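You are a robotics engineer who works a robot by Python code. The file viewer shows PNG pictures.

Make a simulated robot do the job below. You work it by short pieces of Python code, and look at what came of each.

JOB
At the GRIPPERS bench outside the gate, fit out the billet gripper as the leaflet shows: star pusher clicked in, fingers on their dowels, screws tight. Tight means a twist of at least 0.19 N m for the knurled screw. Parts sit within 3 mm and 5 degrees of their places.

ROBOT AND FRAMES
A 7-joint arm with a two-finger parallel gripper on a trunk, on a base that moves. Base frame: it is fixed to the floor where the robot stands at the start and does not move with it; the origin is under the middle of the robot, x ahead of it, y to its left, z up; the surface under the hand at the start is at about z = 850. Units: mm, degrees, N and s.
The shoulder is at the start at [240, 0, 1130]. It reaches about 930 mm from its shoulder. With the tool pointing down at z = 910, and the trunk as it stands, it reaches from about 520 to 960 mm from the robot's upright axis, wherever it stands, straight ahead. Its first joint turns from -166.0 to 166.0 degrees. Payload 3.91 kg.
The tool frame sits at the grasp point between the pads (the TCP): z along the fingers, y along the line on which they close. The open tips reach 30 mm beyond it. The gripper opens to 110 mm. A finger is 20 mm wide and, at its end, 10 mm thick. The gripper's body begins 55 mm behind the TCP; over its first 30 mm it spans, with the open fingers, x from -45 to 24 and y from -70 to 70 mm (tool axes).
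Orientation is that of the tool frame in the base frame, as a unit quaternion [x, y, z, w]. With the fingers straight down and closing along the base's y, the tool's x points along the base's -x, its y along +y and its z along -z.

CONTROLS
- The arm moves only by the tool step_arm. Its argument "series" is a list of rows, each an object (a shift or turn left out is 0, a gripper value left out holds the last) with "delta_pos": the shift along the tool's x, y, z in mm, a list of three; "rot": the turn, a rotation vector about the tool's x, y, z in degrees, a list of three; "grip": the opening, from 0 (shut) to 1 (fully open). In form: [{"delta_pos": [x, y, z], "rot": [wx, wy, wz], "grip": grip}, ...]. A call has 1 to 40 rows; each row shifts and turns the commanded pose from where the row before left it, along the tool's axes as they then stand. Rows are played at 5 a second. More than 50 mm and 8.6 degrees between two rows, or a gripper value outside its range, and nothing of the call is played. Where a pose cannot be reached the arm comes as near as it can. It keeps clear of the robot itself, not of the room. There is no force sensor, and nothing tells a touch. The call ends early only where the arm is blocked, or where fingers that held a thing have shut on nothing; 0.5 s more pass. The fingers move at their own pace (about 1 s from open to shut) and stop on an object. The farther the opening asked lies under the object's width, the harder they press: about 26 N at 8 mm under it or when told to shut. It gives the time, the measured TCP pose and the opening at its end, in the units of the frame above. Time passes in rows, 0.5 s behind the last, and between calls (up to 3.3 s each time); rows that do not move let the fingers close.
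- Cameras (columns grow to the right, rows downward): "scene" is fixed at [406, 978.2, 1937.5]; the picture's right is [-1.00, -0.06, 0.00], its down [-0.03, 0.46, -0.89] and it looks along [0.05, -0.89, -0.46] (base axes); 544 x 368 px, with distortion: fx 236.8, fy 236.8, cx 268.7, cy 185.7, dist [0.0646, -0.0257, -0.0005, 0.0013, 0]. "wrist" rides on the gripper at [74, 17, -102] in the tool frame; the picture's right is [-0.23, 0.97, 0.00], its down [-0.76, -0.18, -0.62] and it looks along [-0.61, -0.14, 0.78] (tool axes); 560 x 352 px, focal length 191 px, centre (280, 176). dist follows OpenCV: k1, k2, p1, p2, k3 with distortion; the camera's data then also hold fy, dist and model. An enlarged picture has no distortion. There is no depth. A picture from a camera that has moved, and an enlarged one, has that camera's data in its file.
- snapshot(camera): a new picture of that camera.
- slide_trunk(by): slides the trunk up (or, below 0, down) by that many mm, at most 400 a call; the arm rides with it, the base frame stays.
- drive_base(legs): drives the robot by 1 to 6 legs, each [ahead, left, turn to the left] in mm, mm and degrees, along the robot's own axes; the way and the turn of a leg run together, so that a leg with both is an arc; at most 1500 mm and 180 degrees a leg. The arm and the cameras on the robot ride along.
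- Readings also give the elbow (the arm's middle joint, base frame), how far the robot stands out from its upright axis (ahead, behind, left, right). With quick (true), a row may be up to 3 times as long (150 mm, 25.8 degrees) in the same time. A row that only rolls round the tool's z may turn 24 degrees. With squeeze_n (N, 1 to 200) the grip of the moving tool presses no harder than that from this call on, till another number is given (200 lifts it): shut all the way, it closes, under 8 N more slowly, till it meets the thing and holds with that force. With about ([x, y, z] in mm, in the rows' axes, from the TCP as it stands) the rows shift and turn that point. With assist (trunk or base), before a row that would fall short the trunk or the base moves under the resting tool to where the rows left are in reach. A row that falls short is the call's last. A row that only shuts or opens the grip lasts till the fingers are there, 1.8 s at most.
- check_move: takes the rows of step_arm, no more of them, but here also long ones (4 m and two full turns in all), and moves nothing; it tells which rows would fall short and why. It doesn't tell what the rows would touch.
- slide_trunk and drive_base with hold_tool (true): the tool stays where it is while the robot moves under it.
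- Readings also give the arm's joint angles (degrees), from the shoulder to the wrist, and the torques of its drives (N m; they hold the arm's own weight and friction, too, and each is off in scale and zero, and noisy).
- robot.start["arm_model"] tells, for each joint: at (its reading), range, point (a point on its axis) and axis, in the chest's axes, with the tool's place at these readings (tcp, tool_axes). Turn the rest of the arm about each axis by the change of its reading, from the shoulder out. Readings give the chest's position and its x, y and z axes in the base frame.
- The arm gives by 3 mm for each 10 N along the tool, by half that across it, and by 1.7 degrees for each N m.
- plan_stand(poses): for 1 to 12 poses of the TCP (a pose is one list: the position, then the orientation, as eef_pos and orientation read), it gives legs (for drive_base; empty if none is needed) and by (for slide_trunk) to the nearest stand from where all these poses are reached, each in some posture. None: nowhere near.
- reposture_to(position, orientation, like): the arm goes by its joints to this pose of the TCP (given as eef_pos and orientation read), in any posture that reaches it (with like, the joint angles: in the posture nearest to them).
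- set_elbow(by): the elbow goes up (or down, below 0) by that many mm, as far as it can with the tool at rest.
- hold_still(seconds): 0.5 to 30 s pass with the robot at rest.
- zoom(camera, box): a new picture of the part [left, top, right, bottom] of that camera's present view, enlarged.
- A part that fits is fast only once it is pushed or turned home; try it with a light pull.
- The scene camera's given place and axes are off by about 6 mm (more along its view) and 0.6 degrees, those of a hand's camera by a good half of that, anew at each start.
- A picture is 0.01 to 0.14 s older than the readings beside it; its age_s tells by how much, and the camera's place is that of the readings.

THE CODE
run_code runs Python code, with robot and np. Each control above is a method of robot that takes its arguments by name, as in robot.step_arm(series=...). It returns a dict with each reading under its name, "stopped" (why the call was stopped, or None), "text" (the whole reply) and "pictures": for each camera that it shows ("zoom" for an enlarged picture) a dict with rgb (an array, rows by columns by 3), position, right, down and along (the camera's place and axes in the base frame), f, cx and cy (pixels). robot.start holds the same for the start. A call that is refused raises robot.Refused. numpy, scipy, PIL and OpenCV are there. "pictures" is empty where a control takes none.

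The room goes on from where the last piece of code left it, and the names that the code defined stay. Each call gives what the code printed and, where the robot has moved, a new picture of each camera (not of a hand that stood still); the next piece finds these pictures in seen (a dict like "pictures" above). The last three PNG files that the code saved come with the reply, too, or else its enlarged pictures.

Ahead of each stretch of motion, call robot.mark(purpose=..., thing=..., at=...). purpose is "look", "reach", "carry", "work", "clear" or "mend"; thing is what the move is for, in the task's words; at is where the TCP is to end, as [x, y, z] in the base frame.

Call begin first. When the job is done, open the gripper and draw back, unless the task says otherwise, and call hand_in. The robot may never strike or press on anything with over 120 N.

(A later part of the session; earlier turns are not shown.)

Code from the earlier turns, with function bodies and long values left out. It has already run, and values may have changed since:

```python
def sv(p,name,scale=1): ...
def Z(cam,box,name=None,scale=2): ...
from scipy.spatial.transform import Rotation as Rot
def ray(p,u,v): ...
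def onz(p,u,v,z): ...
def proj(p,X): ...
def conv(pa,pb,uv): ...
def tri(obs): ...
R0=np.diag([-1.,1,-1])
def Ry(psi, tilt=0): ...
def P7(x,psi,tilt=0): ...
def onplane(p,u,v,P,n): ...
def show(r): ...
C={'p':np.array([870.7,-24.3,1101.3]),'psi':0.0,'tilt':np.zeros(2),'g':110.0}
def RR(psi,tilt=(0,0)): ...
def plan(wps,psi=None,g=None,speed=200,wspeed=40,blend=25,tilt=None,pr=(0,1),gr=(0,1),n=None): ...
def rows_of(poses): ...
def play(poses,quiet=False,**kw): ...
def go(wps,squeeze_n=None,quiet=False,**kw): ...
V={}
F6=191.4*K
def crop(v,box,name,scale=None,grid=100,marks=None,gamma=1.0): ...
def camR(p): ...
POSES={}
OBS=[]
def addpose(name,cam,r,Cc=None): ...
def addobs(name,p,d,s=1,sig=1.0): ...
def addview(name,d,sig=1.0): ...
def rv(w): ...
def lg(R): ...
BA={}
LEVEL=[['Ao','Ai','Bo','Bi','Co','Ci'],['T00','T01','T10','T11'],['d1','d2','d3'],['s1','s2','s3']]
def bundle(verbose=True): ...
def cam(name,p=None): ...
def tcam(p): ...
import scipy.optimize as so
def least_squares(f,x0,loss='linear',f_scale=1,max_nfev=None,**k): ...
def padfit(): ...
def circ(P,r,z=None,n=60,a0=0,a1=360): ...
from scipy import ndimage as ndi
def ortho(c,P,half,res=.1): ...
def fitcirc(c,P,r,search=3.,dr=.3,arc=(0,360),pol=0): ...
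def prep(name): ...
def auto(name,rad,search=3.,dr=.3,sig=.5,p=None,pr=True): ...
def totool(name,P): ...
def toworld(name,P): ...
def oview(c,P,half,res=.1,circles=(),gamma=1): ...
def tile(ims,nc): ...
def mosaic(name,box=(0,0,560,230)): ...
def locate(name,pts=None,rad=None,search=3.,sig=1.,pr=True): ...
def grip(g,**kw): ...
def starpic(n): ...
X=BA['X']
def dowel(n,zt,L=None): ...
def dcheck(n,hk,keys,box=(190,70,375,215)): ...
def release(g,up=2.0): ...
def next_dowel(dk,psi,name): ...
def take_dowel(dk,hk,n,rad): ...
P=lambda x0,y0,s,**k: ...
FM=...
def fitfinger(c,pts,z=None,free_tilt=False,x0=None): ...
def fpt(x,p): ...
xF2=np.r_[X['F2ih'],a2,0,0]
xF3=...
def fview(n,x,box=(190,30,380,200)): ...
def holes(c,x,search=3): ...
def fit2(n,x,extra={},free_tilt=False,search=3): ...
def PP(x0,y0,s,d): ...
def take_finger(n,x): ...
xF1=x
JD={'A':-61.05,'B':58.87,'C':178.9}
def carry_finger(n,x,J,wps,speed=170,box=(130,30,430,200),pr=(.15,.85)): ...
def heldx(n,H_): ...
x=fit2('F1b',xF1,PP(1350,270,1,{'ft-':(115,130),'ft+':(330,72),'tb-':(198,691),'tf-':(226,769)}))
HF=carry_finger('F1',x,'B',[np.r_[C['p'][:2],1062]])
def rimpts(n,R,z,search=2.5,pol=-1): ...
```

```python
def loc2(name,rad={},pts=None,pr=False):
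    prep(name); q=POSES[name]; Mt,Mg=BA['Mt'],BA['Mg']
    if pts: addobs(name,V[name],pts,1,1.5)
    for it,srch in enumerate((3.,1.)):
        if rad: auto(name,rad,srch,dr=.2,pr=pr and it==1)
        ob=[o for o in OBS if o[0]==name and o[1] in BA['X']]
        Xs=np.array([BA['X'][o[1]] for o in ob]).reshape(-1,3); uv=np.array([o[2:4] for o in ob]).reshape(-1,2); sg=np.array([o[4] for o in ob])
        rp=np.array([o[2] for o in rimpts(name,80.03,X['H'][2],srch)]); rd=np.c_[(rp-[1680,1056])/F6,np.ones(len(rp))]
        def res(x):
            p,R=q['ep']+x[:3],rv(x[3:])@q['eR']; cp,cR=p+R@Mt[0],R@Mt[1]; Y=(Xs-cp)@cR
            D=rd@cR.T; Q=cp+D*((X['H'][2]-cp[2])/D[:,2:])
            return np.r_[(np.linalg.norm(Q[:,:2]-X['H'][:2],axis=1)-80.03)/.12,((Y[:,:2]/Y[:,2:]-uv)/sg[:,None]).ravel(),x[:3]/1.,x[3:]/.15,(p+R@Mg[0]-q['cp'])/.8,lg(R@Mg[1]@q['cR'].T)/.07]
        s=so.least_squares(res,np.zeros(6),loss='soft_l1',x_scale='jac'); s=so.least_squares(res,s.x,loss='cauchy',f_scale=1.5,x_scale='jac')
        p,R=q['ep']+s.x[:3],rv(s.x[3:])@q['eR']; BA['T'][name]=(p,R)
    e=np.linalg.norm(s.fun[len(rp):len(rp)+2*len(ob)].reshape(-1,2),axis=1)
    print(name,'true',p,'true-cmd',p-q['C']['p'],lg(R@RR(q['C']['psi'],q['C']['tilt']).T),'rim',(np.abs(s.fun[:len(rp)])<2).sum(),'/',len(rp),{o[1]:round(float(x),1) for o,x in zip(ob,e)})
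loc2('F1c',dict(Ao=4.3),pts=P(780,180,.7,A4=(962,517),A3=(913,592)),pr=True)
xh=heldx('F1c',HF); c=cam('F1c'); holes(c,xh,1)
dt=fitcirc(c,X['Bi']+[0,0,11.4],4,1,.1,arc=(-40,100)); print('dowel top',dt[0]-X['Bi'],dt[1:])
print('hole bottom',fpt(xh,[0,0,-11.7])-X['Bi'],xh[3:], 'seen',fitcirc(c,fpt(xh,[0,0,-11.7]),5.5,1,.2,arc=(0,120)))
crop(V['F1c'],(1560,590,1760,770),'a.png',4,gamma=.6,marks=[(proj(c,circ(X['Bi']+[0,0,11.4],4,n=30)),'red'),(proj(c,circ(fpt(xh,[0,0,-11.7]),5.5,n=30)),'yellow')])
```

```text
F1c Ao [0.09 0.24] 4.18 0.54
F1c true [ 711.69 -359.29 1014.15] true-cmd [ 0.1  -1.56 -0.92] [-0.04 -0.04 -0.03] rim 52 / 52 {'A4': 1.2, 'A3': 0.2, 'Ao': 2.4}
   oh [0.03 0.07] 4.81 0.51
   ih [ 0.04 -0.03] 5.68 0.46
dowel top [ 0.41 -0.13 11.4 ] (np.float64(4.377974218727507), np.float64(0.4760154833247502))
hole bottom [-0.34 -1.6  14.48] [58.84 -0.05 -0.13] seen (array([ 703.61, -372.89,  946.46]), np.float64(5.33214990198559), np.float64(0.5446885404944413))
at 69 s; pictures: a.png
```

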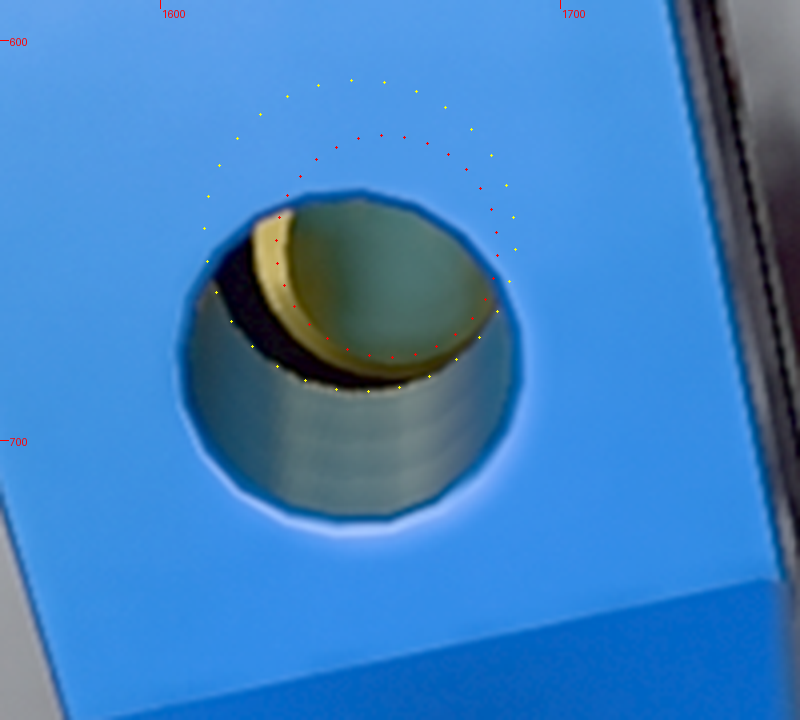

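```python
def fcheck(n,J,rad,box=(195,35,380,195)):
    mosaic(n,box); loc2(n,rad); xh=heldx(n,HF); c=cam(n); holes(c,xh,1.5)
    e=fpt(xh,[0,0,-11.7])-X[J+'i']; print('hole bottom',e,'outer',fpt(xh,[-26,0,-11.7])-X[J+'o'],xh[3:])
    a=crop(V[n],(1560,590,1760,770),None,3,gamma=.6,marks=[(proj(c,circ(X[J+'i']+[0,0,11.4],4,n=30)),'red'),(proj(c,circ(fpt(xh,[0,0,-11.7]),5.5,n=30)),'yellow')])
    b=crop(V[n],(1500,380,1700,560),None,3,gamma=.5,marks=[(proj(c,circ(X[J+'o'],4.3,n=30)),'red'),(proj(c,circ(fpt(xh,[-26,0,-11.7]),4.7,n=30)),'yellow')])
    tile([np.array(a),np.array(b)],2).save('a.png'); return e
r=go([C['p']+[.15,1.85,-1.2]],n=2)
e=fcheck('F1d','B',dict(Ao=4.3))
if np.linalg.norm(e[:2]-[-.2,.3])<.6:
    r=go([C['p']+[-.1-e[0],.2-e[1],-5.5]],n=3)
    e=fcheck('F1e','B',dict(Ao=4.3))
```

```text
t 69.8 pos [711.8, -354.7, 1013.7] ypr [58.98  0.06 -0.1 ] w 25.4 stop None 
   q [-15.9, 106.3, 83.6, 124.7, 73.0, 85.9, 12.0] tau [1.19, 9.96, -3.76, -3.07, 0.11, -0.21, 0.31] elbow [796.6, -3.9, 1235.4] chest [358.5, -65.3, 1129.6]
   cmd [ 711.75 -355.88 1013.87] 59.03 err [ 0.05  1.18 -0.17]
F1d true [ 711.97 -356.84 1013.78] true-cmd [ 0.22 -0.95 -0.09] [-0.   -0.08 -0.03] rim 54 / 54 {'Ao': 1.8}
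   oh [0.04 0.06] 4.81 0.52
   ih [ 0.05 -0.03] 5.67 0.46
hole bottom [-0.02  0.9  14.1 ] outer [-0.04  0.96 14.08] [58.84 -0.02 -0.17]
at 70 s; pictures: scene, wrist, a.png
```

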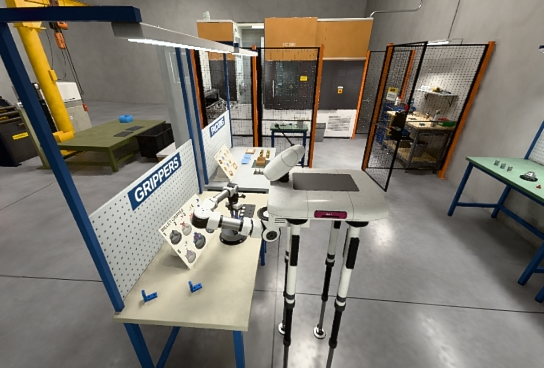

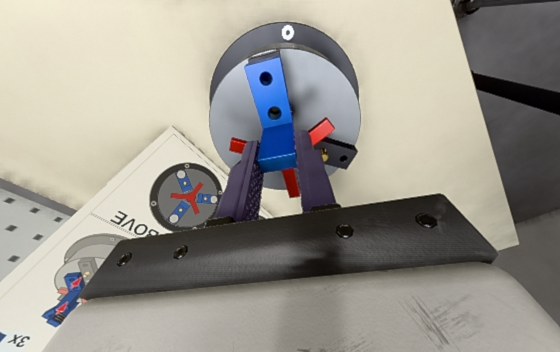

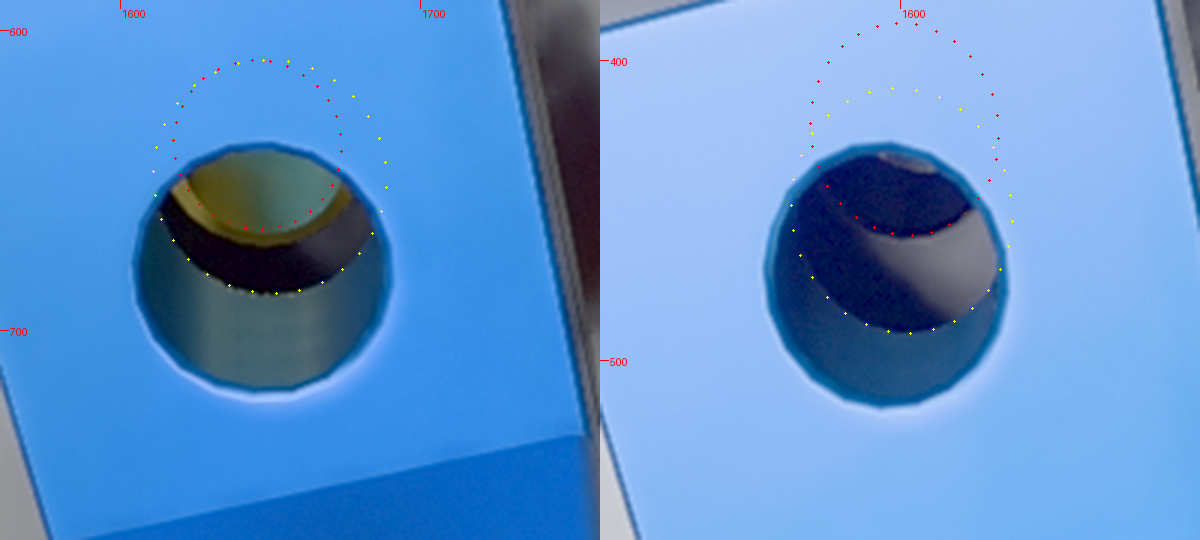

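```python
r=go([C['p']+[-.05,-.5,-1.5],C['p']+[-.05,-.55,-5.5]],n=3)
e=fcheck('F1e','B',dict(Ao=4.3))
if e[2]<9.8:
    robot.mark(purpose='work',thing='finger',at=(C['p']-e).tolist())
    r=go([C['p']-e*[.8,.8,1]-[0,0,2]],n=4)
    e=fcheck('F1f','B',dict(Ao=4.3))
```

```text
t 70.7 pos [711.3, -356.2, 1008.0] ypr [58.98  0.1   0.06] w 25.4 stop None 
   q [-15.6, 106.0, 84.4, 124.7, 73.6, 85.5, 11.8] tau [1.33, 9.93, -3.73, -2.99, 0.15, -0.21, 0.31] elbow [800.0, -5.1, 1230.8] chest [358.5, -65.3, 1129.6]
   cmd [ 711.7  -356.43 1008.37] 59.03 err [-0.4   0.23 -0.37]
F1e true [ 712.25 -357.96 1008.29] true-cmd [ 0.55 -1.52 -0.08] [0.06 0.01 0.02] rim 52 / 52 {'Ao': 2.1}
   oh [0.03 0.06] 4.81 0.52
   ih [ 0.05 -0.01] 5.68 0.46
hole bottom [ 0.16 -0.16  8.6 ] outer [ 0.16 -0.11  8.58] [58.89  0.05 -0.08]
t 71.8 pos [711.4, -355.7, 999.6] ypr [58.98  0.06 -0.1 ] w 25.4 stop None 
   q [-15.5, 105.5, 85.4, 125.2, 74.7, 84.7, 11.5] tau [1.56, 8.66, -1.93, -2.65, 0.12, -0.34, 0.37] elbow [800.9, -9.4, 1230.7] chest [358.2, -65.1, 1129.7]
   cmd [ 711.57 -356.31  997.77] 59.03 err [-0.17  0.61  1.83]
F1f true [ 711.31 -357.72 1000.54] true-cmd [-0.25 -1.41  2.77] [-0.1  -0.08  0.  ] rim 49 / 49 {'Ao': 2.1}
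   oh [0.03 0.04] 4.81 0.52
   ih [ 0.24 -0.01] 5.49 0.48
hole bottom [-0.67 -0.11  0.88] outer [-0.68 -0.06  0.9 ] [58.87 -0.11 -0.17]
at 72 s; pictures: scene, wrist, a.png
```

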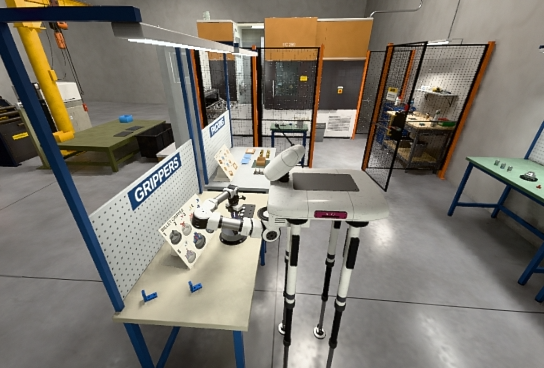

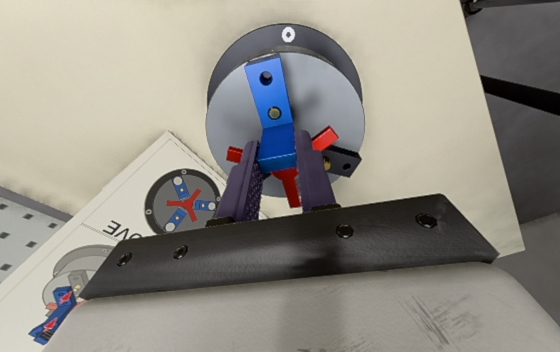

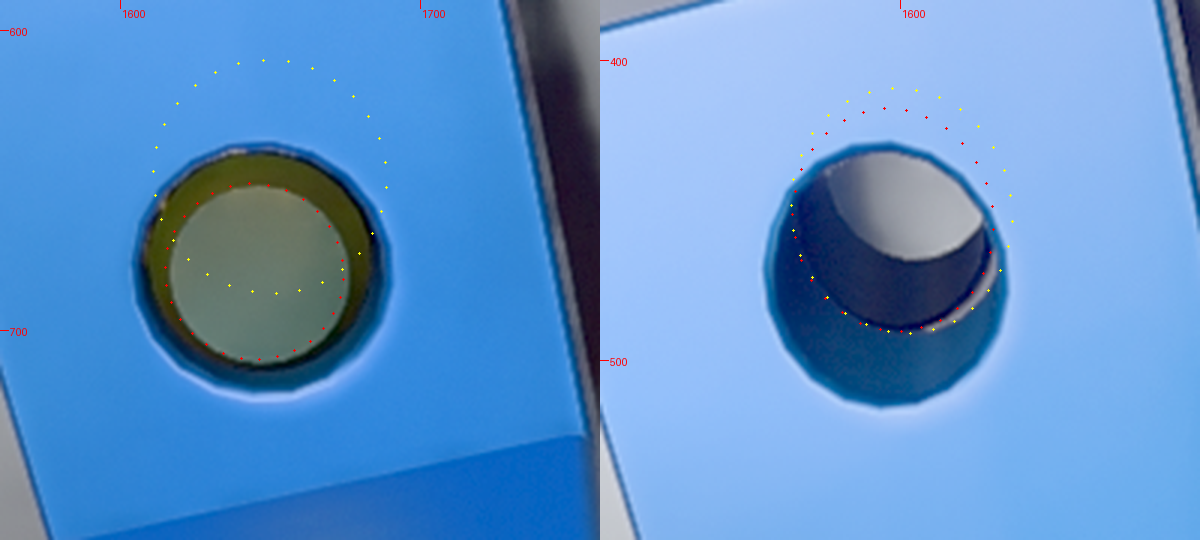

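```python
def frelease(n,J,rad,d):
    p0=C['p'].copy(); robot.mark(purpose='clear',thing='finger',at=(p0+[0,0,45]).tolist())
    q=p0+d
    play([(q,C['psi'],C['tilt'],None),(q,C['psi'],C['tilt'],38)])
    return fcheck(n,J,rad)
e=frelease('F1g','B',dict(Ao=4.3),[.2,0,2.5])
```

```text
t 72.7 pos [711.2, -356.1, 1001.5] ypr [58.98  0.06 -0.1 ] w 38.0 stop None 
   q [-15.5, 105.6, 85.2, 125.2, 74.5, 84.8, 11.5] tau [1.3, 10.13, -3.46, -3.1, 0.1, -0.13, 0.33] elbow [799.4, -1.4, 1230.5] chest [358.5, -65.2, 1129.5]
   cmd [ 711.77 -356.31 1000.27] 59.03 err [-0.57  0.21  1.23]
F1g true [ 711.31 -357.79 1001.56] true-cmd [-0.46 -1.48  1.29] [-0.06 -0.08 -0.03] rim 50 / 50 {'Ao': 2.3}
   oh [-0.16 -0.11] 4.78 0.52
   ih [-0.08 -0.24] 5.44 0.49
hole bottom [-0.68 -0.13  1.89] outer [-0.7  -0.07  1.89] [58.84 -0.08 -0.16]
at 73 s; pictures: scene, wrist, a.png
```

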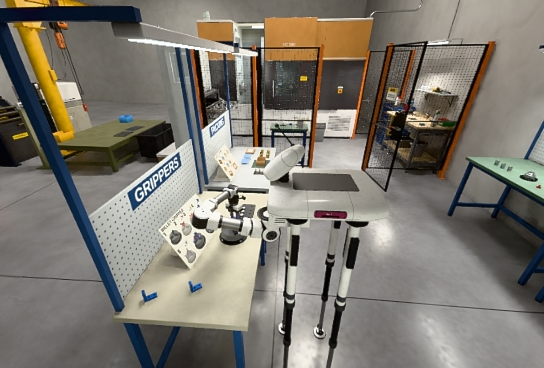

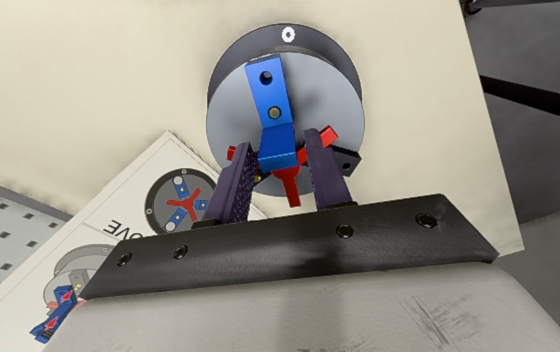

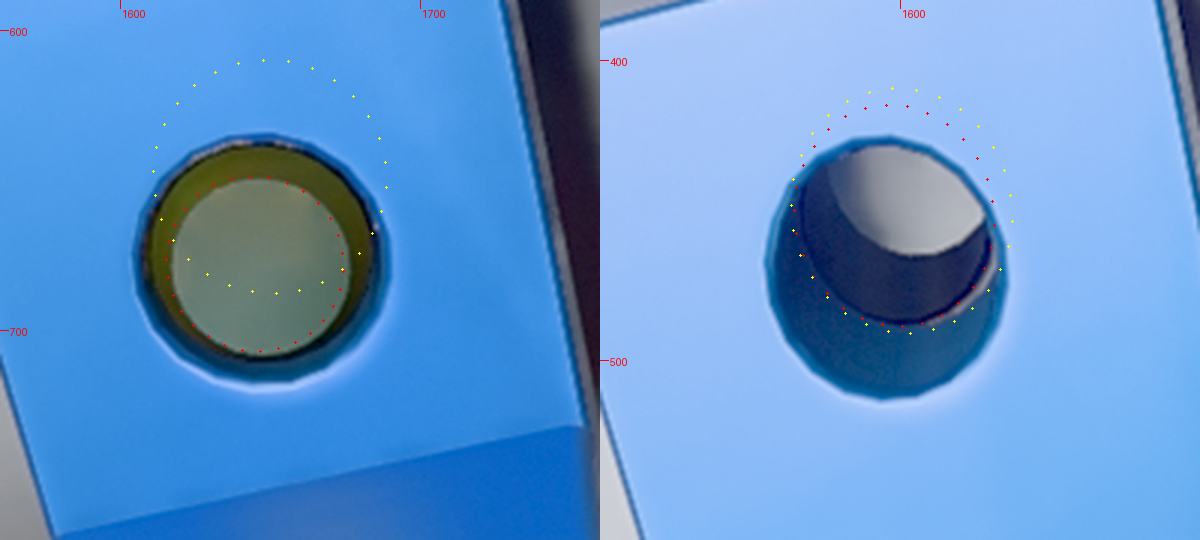

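```python
def reach_finger(n,x,via=None,pr=(.15,.9),stop=28):
    p0=C['p'].copy(); tgt=fpt(x,[16,0,57.4]); mid=p0+(tgt-p0)*.5; mid[2]=1045
    ps=plan([[p0[0],p0[1],1052],mid if via is None else via,tgt+[0,0,70],tgt+[0,0,stop]],psi=x[3],pr=pr,g=42,gr=(.3,1),speed=190,blend=20)
    ck=robot.check_move(series=rows_of(ps[:40]))['text']; print(len(ps),ck); assert 'every row' in ck
    robot.mark(purpose='reach',thing='finger',at=tgt.tolist()); play(ps); fview(n+'a',x)
reach_finger('F2',xF2)
sp=Z('scene',[212,212,256,245],'c.png')
```

```text
21 every row is in reach
t 77.2 pos [861.2, 120.4, 947.0] ypr [39.05 -0.15  0.07] w 42.4 stop None 
   q [-82.1, 90.4, 86.8, 115.3, 88.4, 92.6, 107.8] tau [1.04, 11.54, -3.93, -1.45, 0.17, -0.18, 0.31] elbow [538.1, 284.8, 1132.5] chest [356.1, -64.5, 1129.4]
   cmd [859.89 121.15 945.83] 39.18 err [ 1.31 -0.75  1.17]
at 77 s; pictures: scene, wrist, a.png, c.png
```

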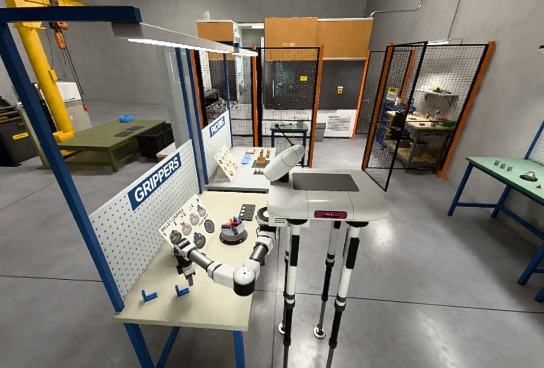

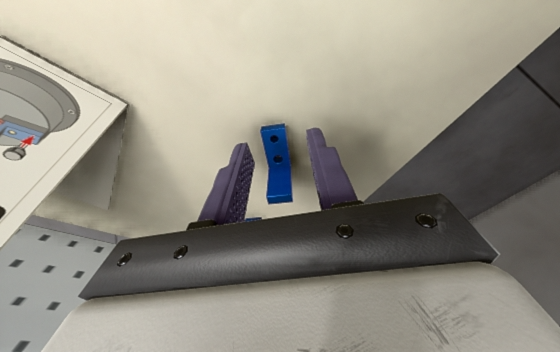

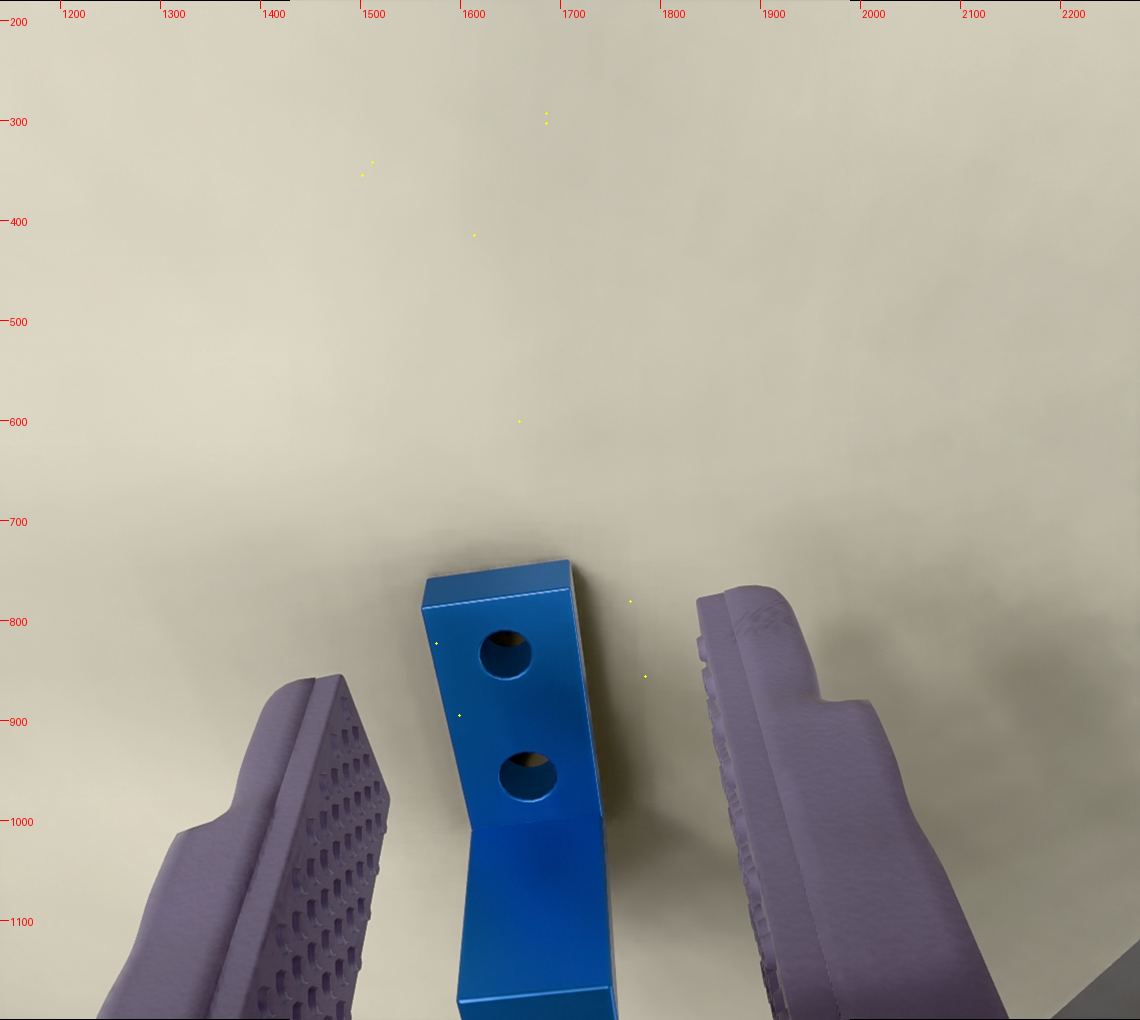

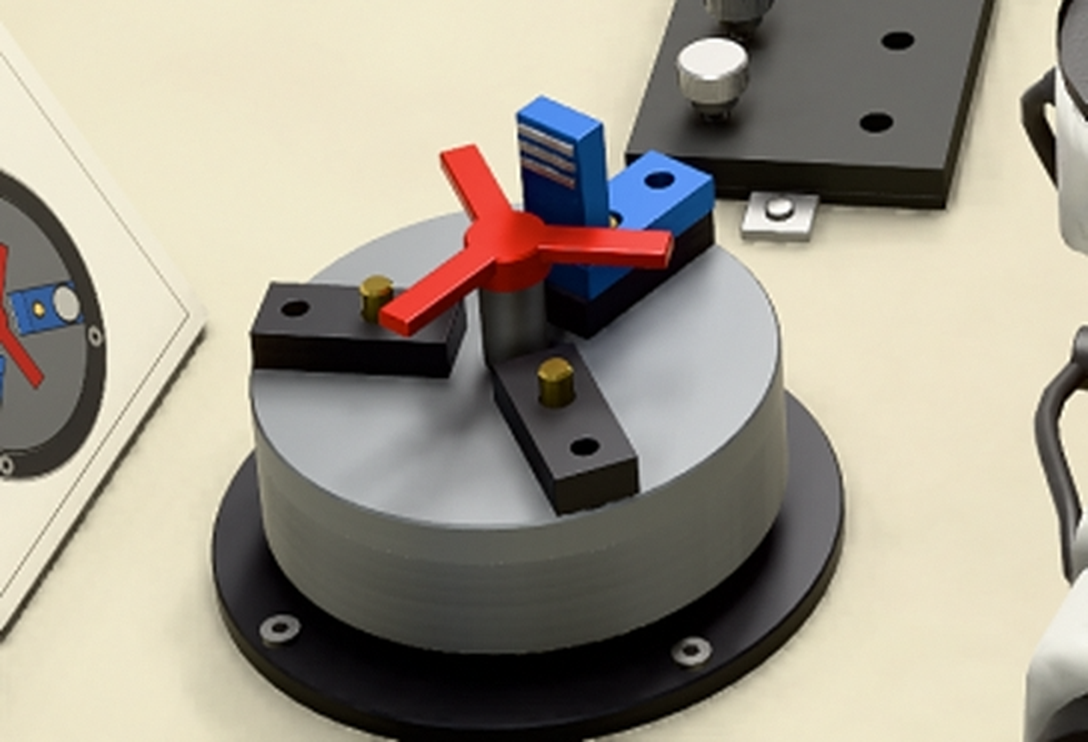

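```python
c=cam('F2a')
ex=PP(1140,180,1,{'ft-':(421,608),'ft+':(570,588),'tb-':(457,1001),'tb+':(611,987),'fb+':(570,560),'fb-':(427,579)})
x=fitfinger(c,{**PP(1140,180,1,{'oh':(505.5,655),'ih':(528,776)}),**ex},860.4)
x=fit2('F2a',x,ex); print('moved',x[:4]-xF2[:4])
f3b=Z('scene',[135,283,167,307],'a.png'); zb2=Z('scene',[110,175,290,335],'b.png')
```

```text
finger [906.13 140.31 860.41  34.05   0.     0.  ] rms 0.65
   oh [0.03 0.06] 4.54 0.43
   ih [-0.07  0.04] 5.42 0.37
finger [905.91 140.24 860.79  34.02   0.     0.  ] rms 0.52
moved [58.41 29.2   0.35 -5.16]
at 77 s; pictures: a.png, b.png
```

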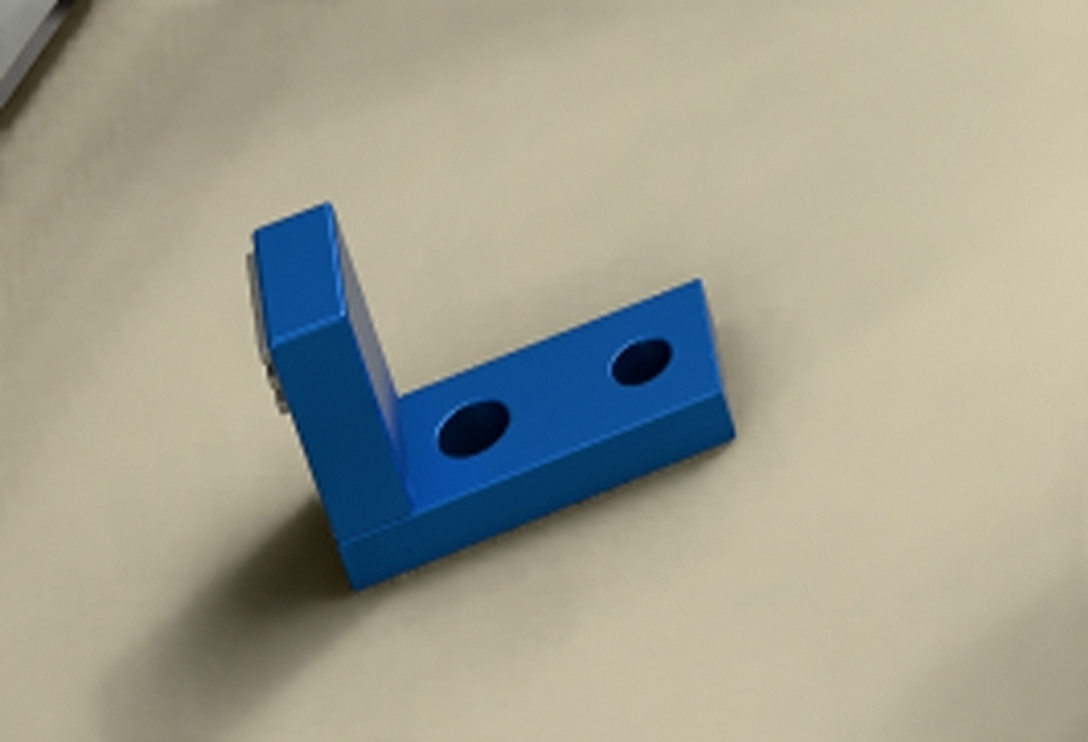

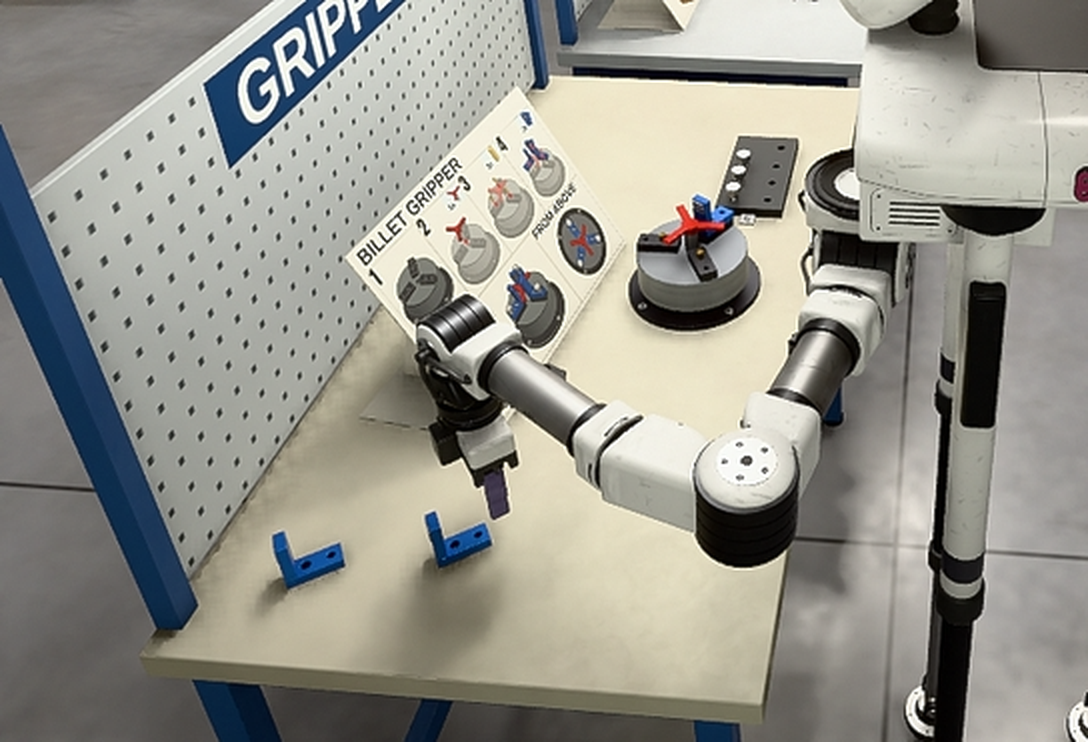

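```python
xF2=x; tgt=fpt(x,[16,0,57.4])
robot.mark(purpose='reach',thing='finger',at=tgt.tolist())
r=go([tgt+[-.5,0,28]],psi=x[3],speed=120)
fview('F2a2',x)
```

```text
t 78.7 pos [920.0, 150.9, 946.6] ypr [33.83  0.14 -0.08] w 42.4 stop None 
   q [-75.3, 90.8, 87.4, 101.1, 88.5, 92.5, 120.3] tau [0.93, 12.99, -4.36, -1.39, 0.2, -0.19, 0.29] elbow [579.8, 274.9, 1133.4] chest [356.1, -64.5, 1129.4]
   cmd [918.67 149.19 946.19] 34.02 err [1.33 1.71 0.41]
at 79 s; pictures: scene, wrist, a.png
```

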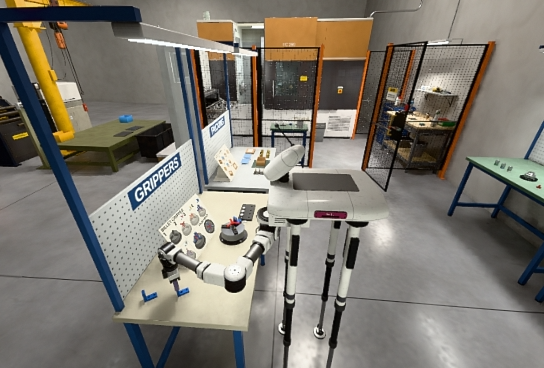

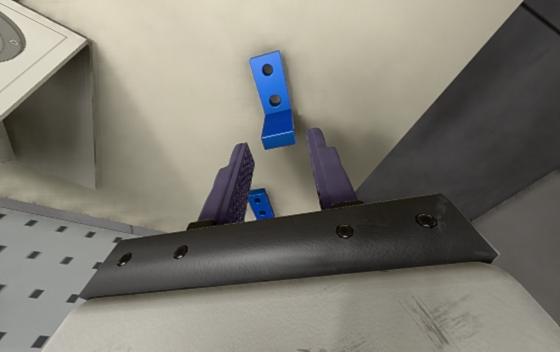

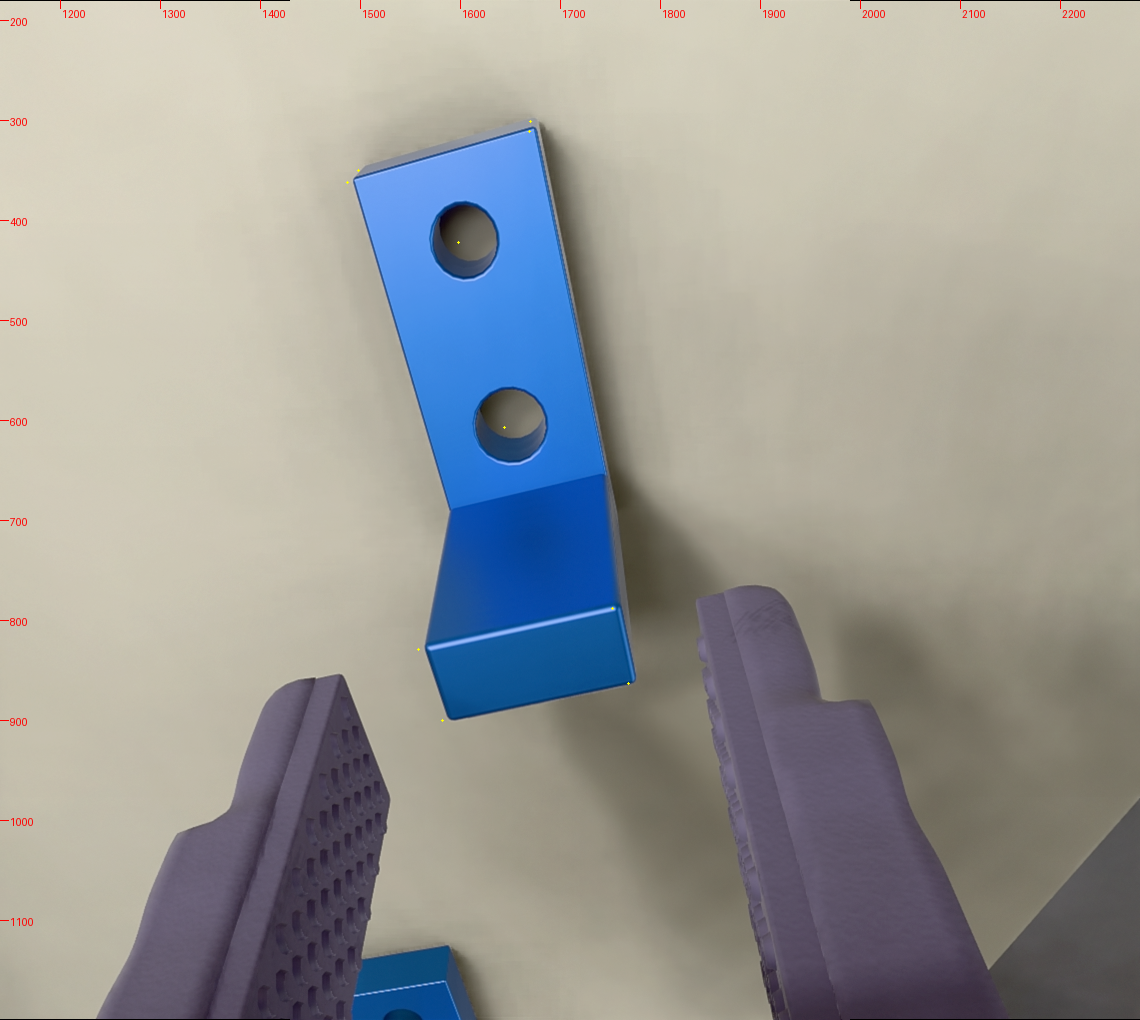

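```python
x=fit2('F2a2',xF2,PP(1140,180,1,{'ft-':(353,179),'ft+':(536,127),'tb-':(426,648),'tb+':(620,605),'tf+':(635,681),'tf-':(449,720)}))
BA['T']['F2a']=BA['T']['F2a2']; xF2=x
take_finger('F2',x)
```

```text
oh [-0.55  0.56] 4.84 0.49
   ih [-0.74  0.68] 5.64 0.41
finger [905.21 140.88 860.87  34.23   0.     0.  ] rms 0.53
move [ -0.41  -0.46 -28.41] 0.25247394010234103
t 79.9 pos [917.4, 151.4, 919.2] ypr [34.33  0.19  0.18] w 35.5 stop None 
   q [-75.7, 88.9, 89.9, 101.5, 90.9, 90.4, 119.9] tau [1.04, 13.01, -4.24, -1.3, 0.13, -0.15, 0.32] elbow [579.0, 277.4, 1123.8] chest [356.2, -64.5, 1129.4]
   cmd [918.26 148.74 917.78] 34.27 err [-0.86  2.66  1.42]
t 80.7 pos [917.3, 151.5, 919.3] ypr [34.33  0.19  0.18] w 25.4 stop None 
   q [-75.7, 88.9, 89.9, 101.5, 90.9, 90.4, 119.9] tau [1.4, 13.37, -4.27, -1.48, 0.06, -0.11, 0.32] elbow [579.1, 275.4, 1124.7] chest [356.2, -64.5, 1129.4]
   cmd [918.26 148.74 917.78] 34.27 err [-0.96  2.76  1.52]
at 81 s; pictures: scene, wrist, a.png
```

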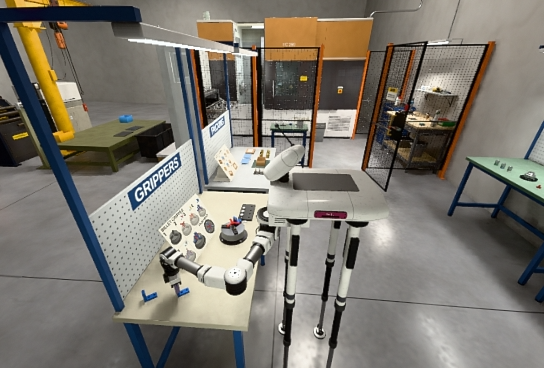

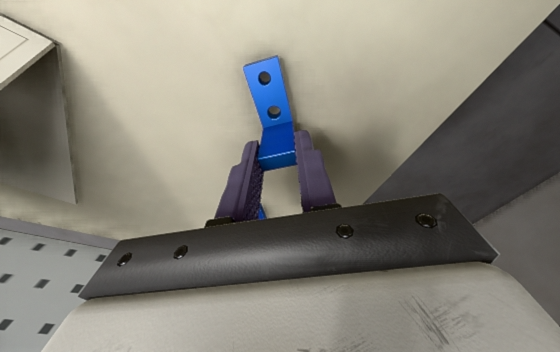

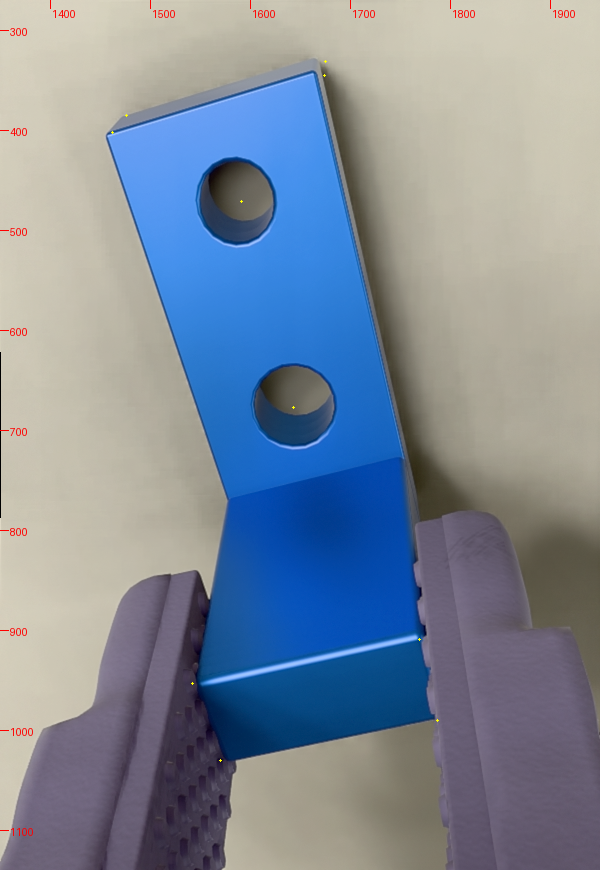

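```python
x=fit2('F2b',xF2,PP(1350,270,1,{'ft-':(106,135),'ft+':(316,71),'tb-':(200,685),'tf-':(228,760),'tb+':(421,634)}))
HF=carry_finger('F2',x,'A',[np.r_[C['p'][:2],975],[830,-45,1062]],speed=180,box=(190,25,385,200),pr=(.15,.8))
```

```text
oh [ 0.23 -0.69] 4.83 0.48
   ih [-0.34 -0.07] 5.62 0.4
finger [904.95 140.86 860.76  36.02  -0.     0.  ] rms 0.82
in tool [15.9  -0.45 57.89] 1.551770656578931
25 every row is in reach
t 86.0 pos [711.8, -312.2, 1017.5] ypr [-62.26  -0.04   0.16] w 25.4 stop None 
   q [-22.8, 102.4, 79.5, 130.2, 73.9, 90.1, 133.9] tau [0.97, 9.58, -3.4, -2.85, 0.16, -0.13, 0.3] elbow [790.6, 38.9, 1213.1] chest [358.0, -64.0, 1129.9]
   cmd [ 712.47 -312.52 1016.96] -62.6 err [-0.67  0.32  0.54]
at 86 s; pictures: scene, wrist, a.png
```

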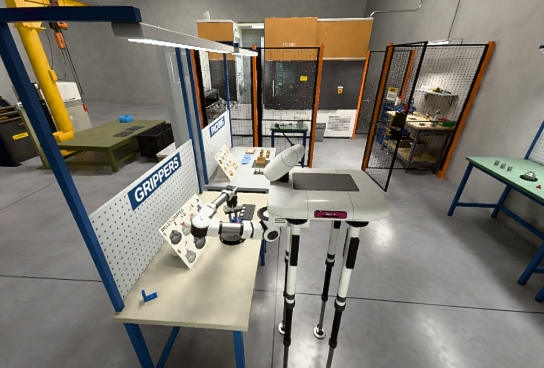

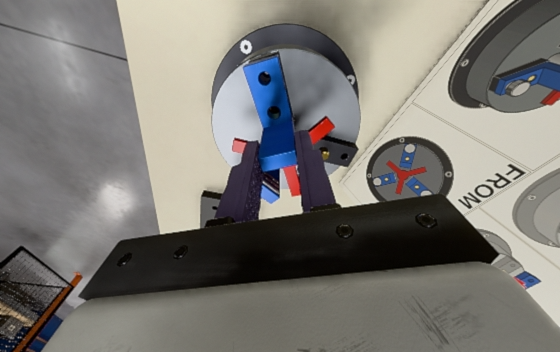

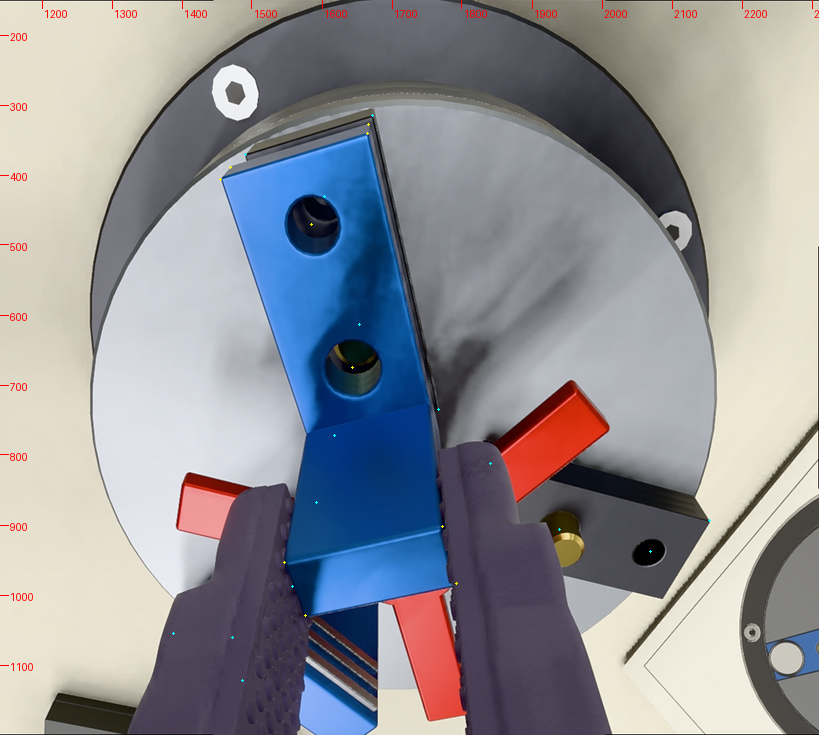

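```python
e=fcheck('F2c','A',dict(Co=4.3))
```

```text
F2c true [ 712.48 -312.12 1017.37] true-cmd [0.02 0.4  0.41] [ 0.17 -0.13  0.24] rim 49 / 49 {'Co': 0.8}
   oh [ 0.1  -0.16] 4.83 0.5
   ih [ 0.1  -0.16] 5.55 0.38
hole bottom [-0.37  0.56 15.83] outer [-0.49  0.49 15.82] [-60.81   0.08  -0.18]
at 86 s; pictures: a.png
```

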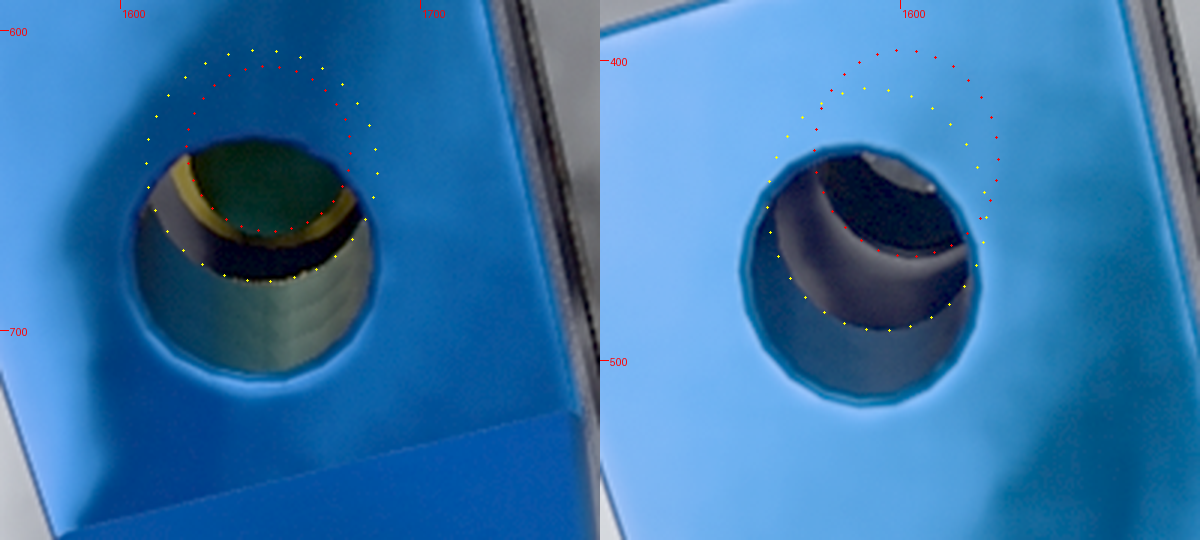

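```python
r=go([C['p']+[.3,-.35,-2],C['p']+[.3,-.35,-7.5]],psi=C['psi']-.2,n=3)
e=fcheck('F2e','A',dict(Co=4.3))
if e[2]<9.8:
    e[:2]+=[.1,-.16]
    robot.mark(purpose='work',thing='finger',at=(C['p']-e).tolist())
    r=go([C['p']-e*[.8,.8,1]-[0,0,1.3]],n=4)
    e=fcheck('F2f','A',dict(Co=4.3))
```

```text
t 86.9 pos [713.7, -313.2, 1010.9] ypr [-62.77   0.12   0.2 ] w 25.4 stop None 
   q [-22.6, 101.9, 80.6, 130.2, 74.9, 89.7, 134.4] tau [0.93, 9.43, -3.49, -2.84, 0.2, -0.17, 0.37] elbow [792.1, 38.8, 1209.1] chest [358.1, -64.0, 1129.9]
   cmd [ 712.77 -312.87 1009.46] -62.8 err [ 0.93 -0.33  1.44]
F2e true [ 713.99 -312.91 1010.26] true-cmd [ 1.22 -0.04  0.81] [ 0.16 -0.12  0.01] rim 49 / 50 {'Co': 0.9}
   oh [ 0.1  -0.15] 4.83 0.51
   ih [ 0.08 -0.19] 5.55 0.4
hole bottom [ 1.22 -0.19  8.73] outer [ 1.27 -0.16  8.72] [-61.24   0.07  -0.16]
t 87.9 pos [713.3, -313.0, 1002.6] ypr [-62.77   0.28   0.23] w 25.4 stop None 
   q [-22.4, 101.4, 81.7, 130.5, 75.9, 89.1, 134.2] tau [1.85, 8.16, -1.25, -2.3, 0.05, -0.17, 0.37] elbow [794.0, 34.1, 1205.7] chest [357.7, -63.8, 1130.2]
   cmd [ 711.71 -312.59  999.43] -62.8 err [ 1.59 -0.41  3.17]
F2f true [ 713.08 -312.99 1002.8 ] true-cmd [ 1.37 -0.4   3.36] [ 0.26 -0.16  0.04] rim 47 / 47 {'Co': 0.6}
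   oh [ 0.11 -0.12] 4.83 0.51
   ih [ 0.14 -0.14] 5.54 0.39
hole bottom [ 0.36 -0.15  1.28] outer [ 0.4  -0.12  1.3 ] [-61.21   0.17  -0.21]
at 88 s; pictures: scene, wrist, a.png
```

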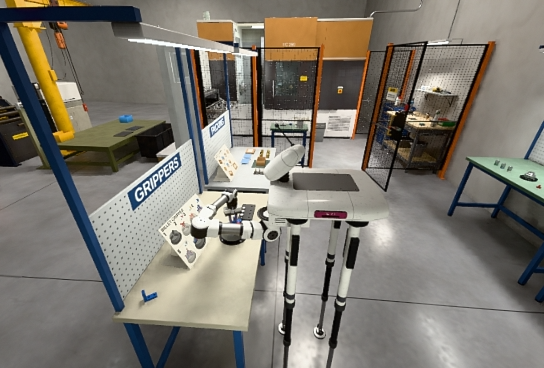

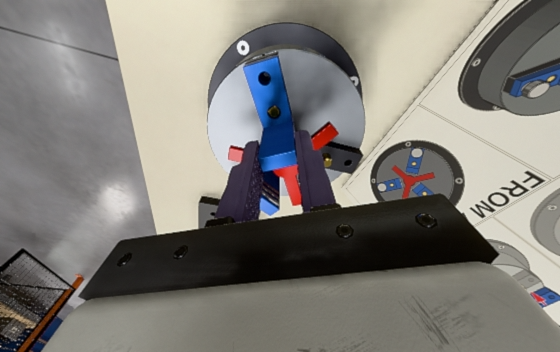

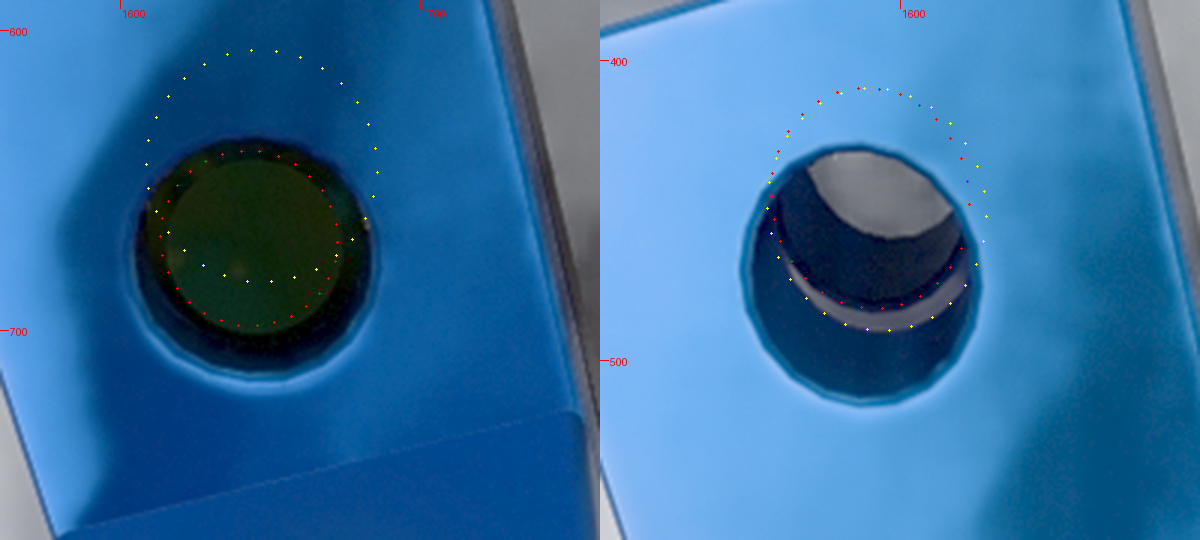

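```python
e=frelease('F2g','A',dict(Co=4.3),[-.35,.35,2.2])
def placed(n,J,z=12.3):
    c=cam(n)
    for k,rr in (('o',4.83),('i',5.6)):
        f=fitcirc(c,X[J+k]+[0,0,z],rr,1.5,.15); print(n,J+k,f[0]-X[J+k],round(f[1],2))
placed('F1g','B'); placed('F2g','A')
```

```text
t 88.8 pos [712.6, -311.0, 1002.9] ypr [-62.77   0.22   0.14] w 38.3 stop None 
   q [-22.9, 101.3, 81.6, 130.9, 76.0, 89.0, 134.2] tau [1.28, 9.68, -3.14, -2.66, 0.16, -0.1, 0.34] elbow [796.8, 41.3, 1208.5] chest [357.9, -63.9, 1129.9]
   cmd [ 711.36 -312.24 1001.63] -62.8 err [1.24 1.24 1.27]
F2g true [ 713.03 -310.67 1001.64] true-cmd [1.67 1.57 0.01] [ 0.12 -0.09  0.04] rim 44 / 45 {'Co': 1.0}
   oh [-0.07 -1.03] 4.87 0.5
   ih [-0.2  -1.05] 5.35 0.45
hole bottom [0.22 2.   0.1 ] outer [0.26 2.02 0.09] [-61.21   0.03  -0.13]
F1g Bo [-0.64 -0.04 12.3 ] 4.83
F1g Bi [-0.43 -0.03 12.3 ] 5.48
F2g Ao [ 0.17  1.1  12.3 ] 4.85
F2g Ai [-0.02  1.12 12.3 ] 5.34
at 89 s; pictures: scene, wrist, a.png
```

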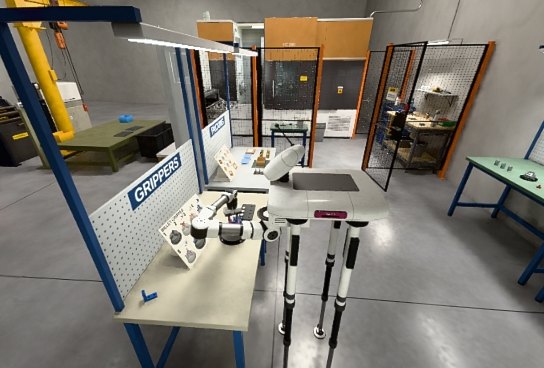

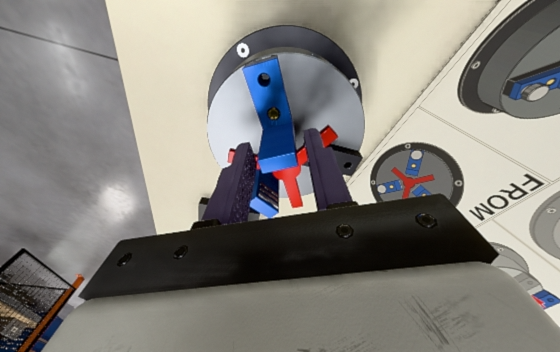

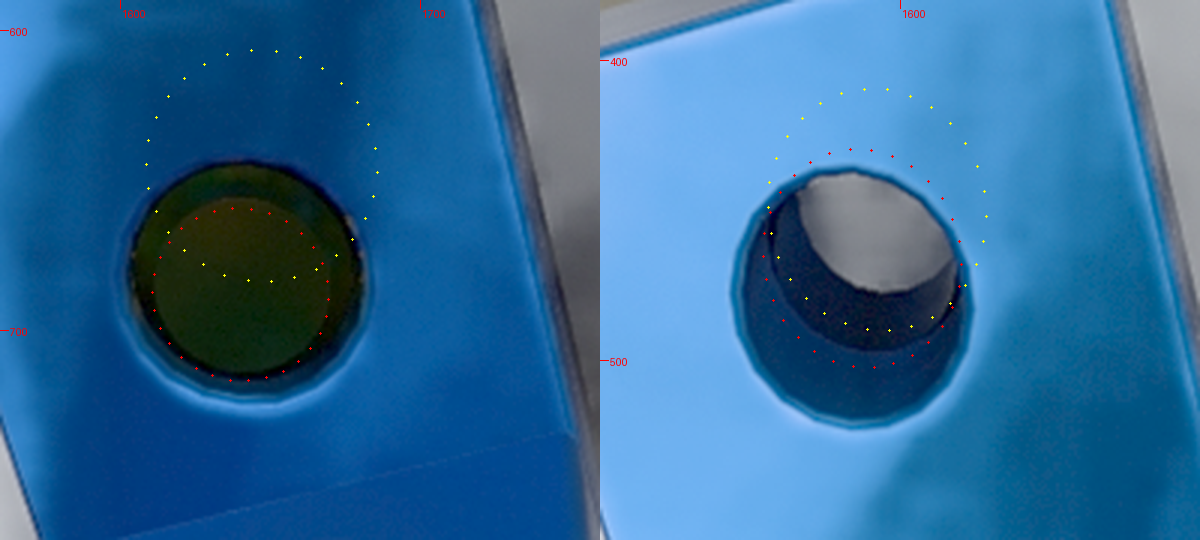

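```python
cs_=cam('scene',zb2)
print('pegboard',[onz(cs_,u/2,w/2,848.6).round() for u,w in [(195,578),(290,447),(380,322)]],'post',[onz(cs_,u/2,w/2,848.6).round() for u,w in [(158,629),(183,629),(198,607)]])
print('gripper body corners',[(fpt(xF3,[16,0,57.4])+RR(xF3[3])@np.array(q)).round() for q in ([-45,70,-55],[-45,-70,-55])])
zz=Z('scene',[100,255,190,325],'a.png')
```

```text
pegboard [array([1181.,  191.,  849.]), array([1172.,    4.,  849.]), array([1161., -229.,  849.])] post [array([1184.,  252.,  849.]), array([1158.,  251.,  849.]), array([1157.,  225.,  849.])]
gripper body corners [array([1073.,  268.,  973.]), array([1150.,  152.,  973.])]
at 89 s; pictures: a.png
```

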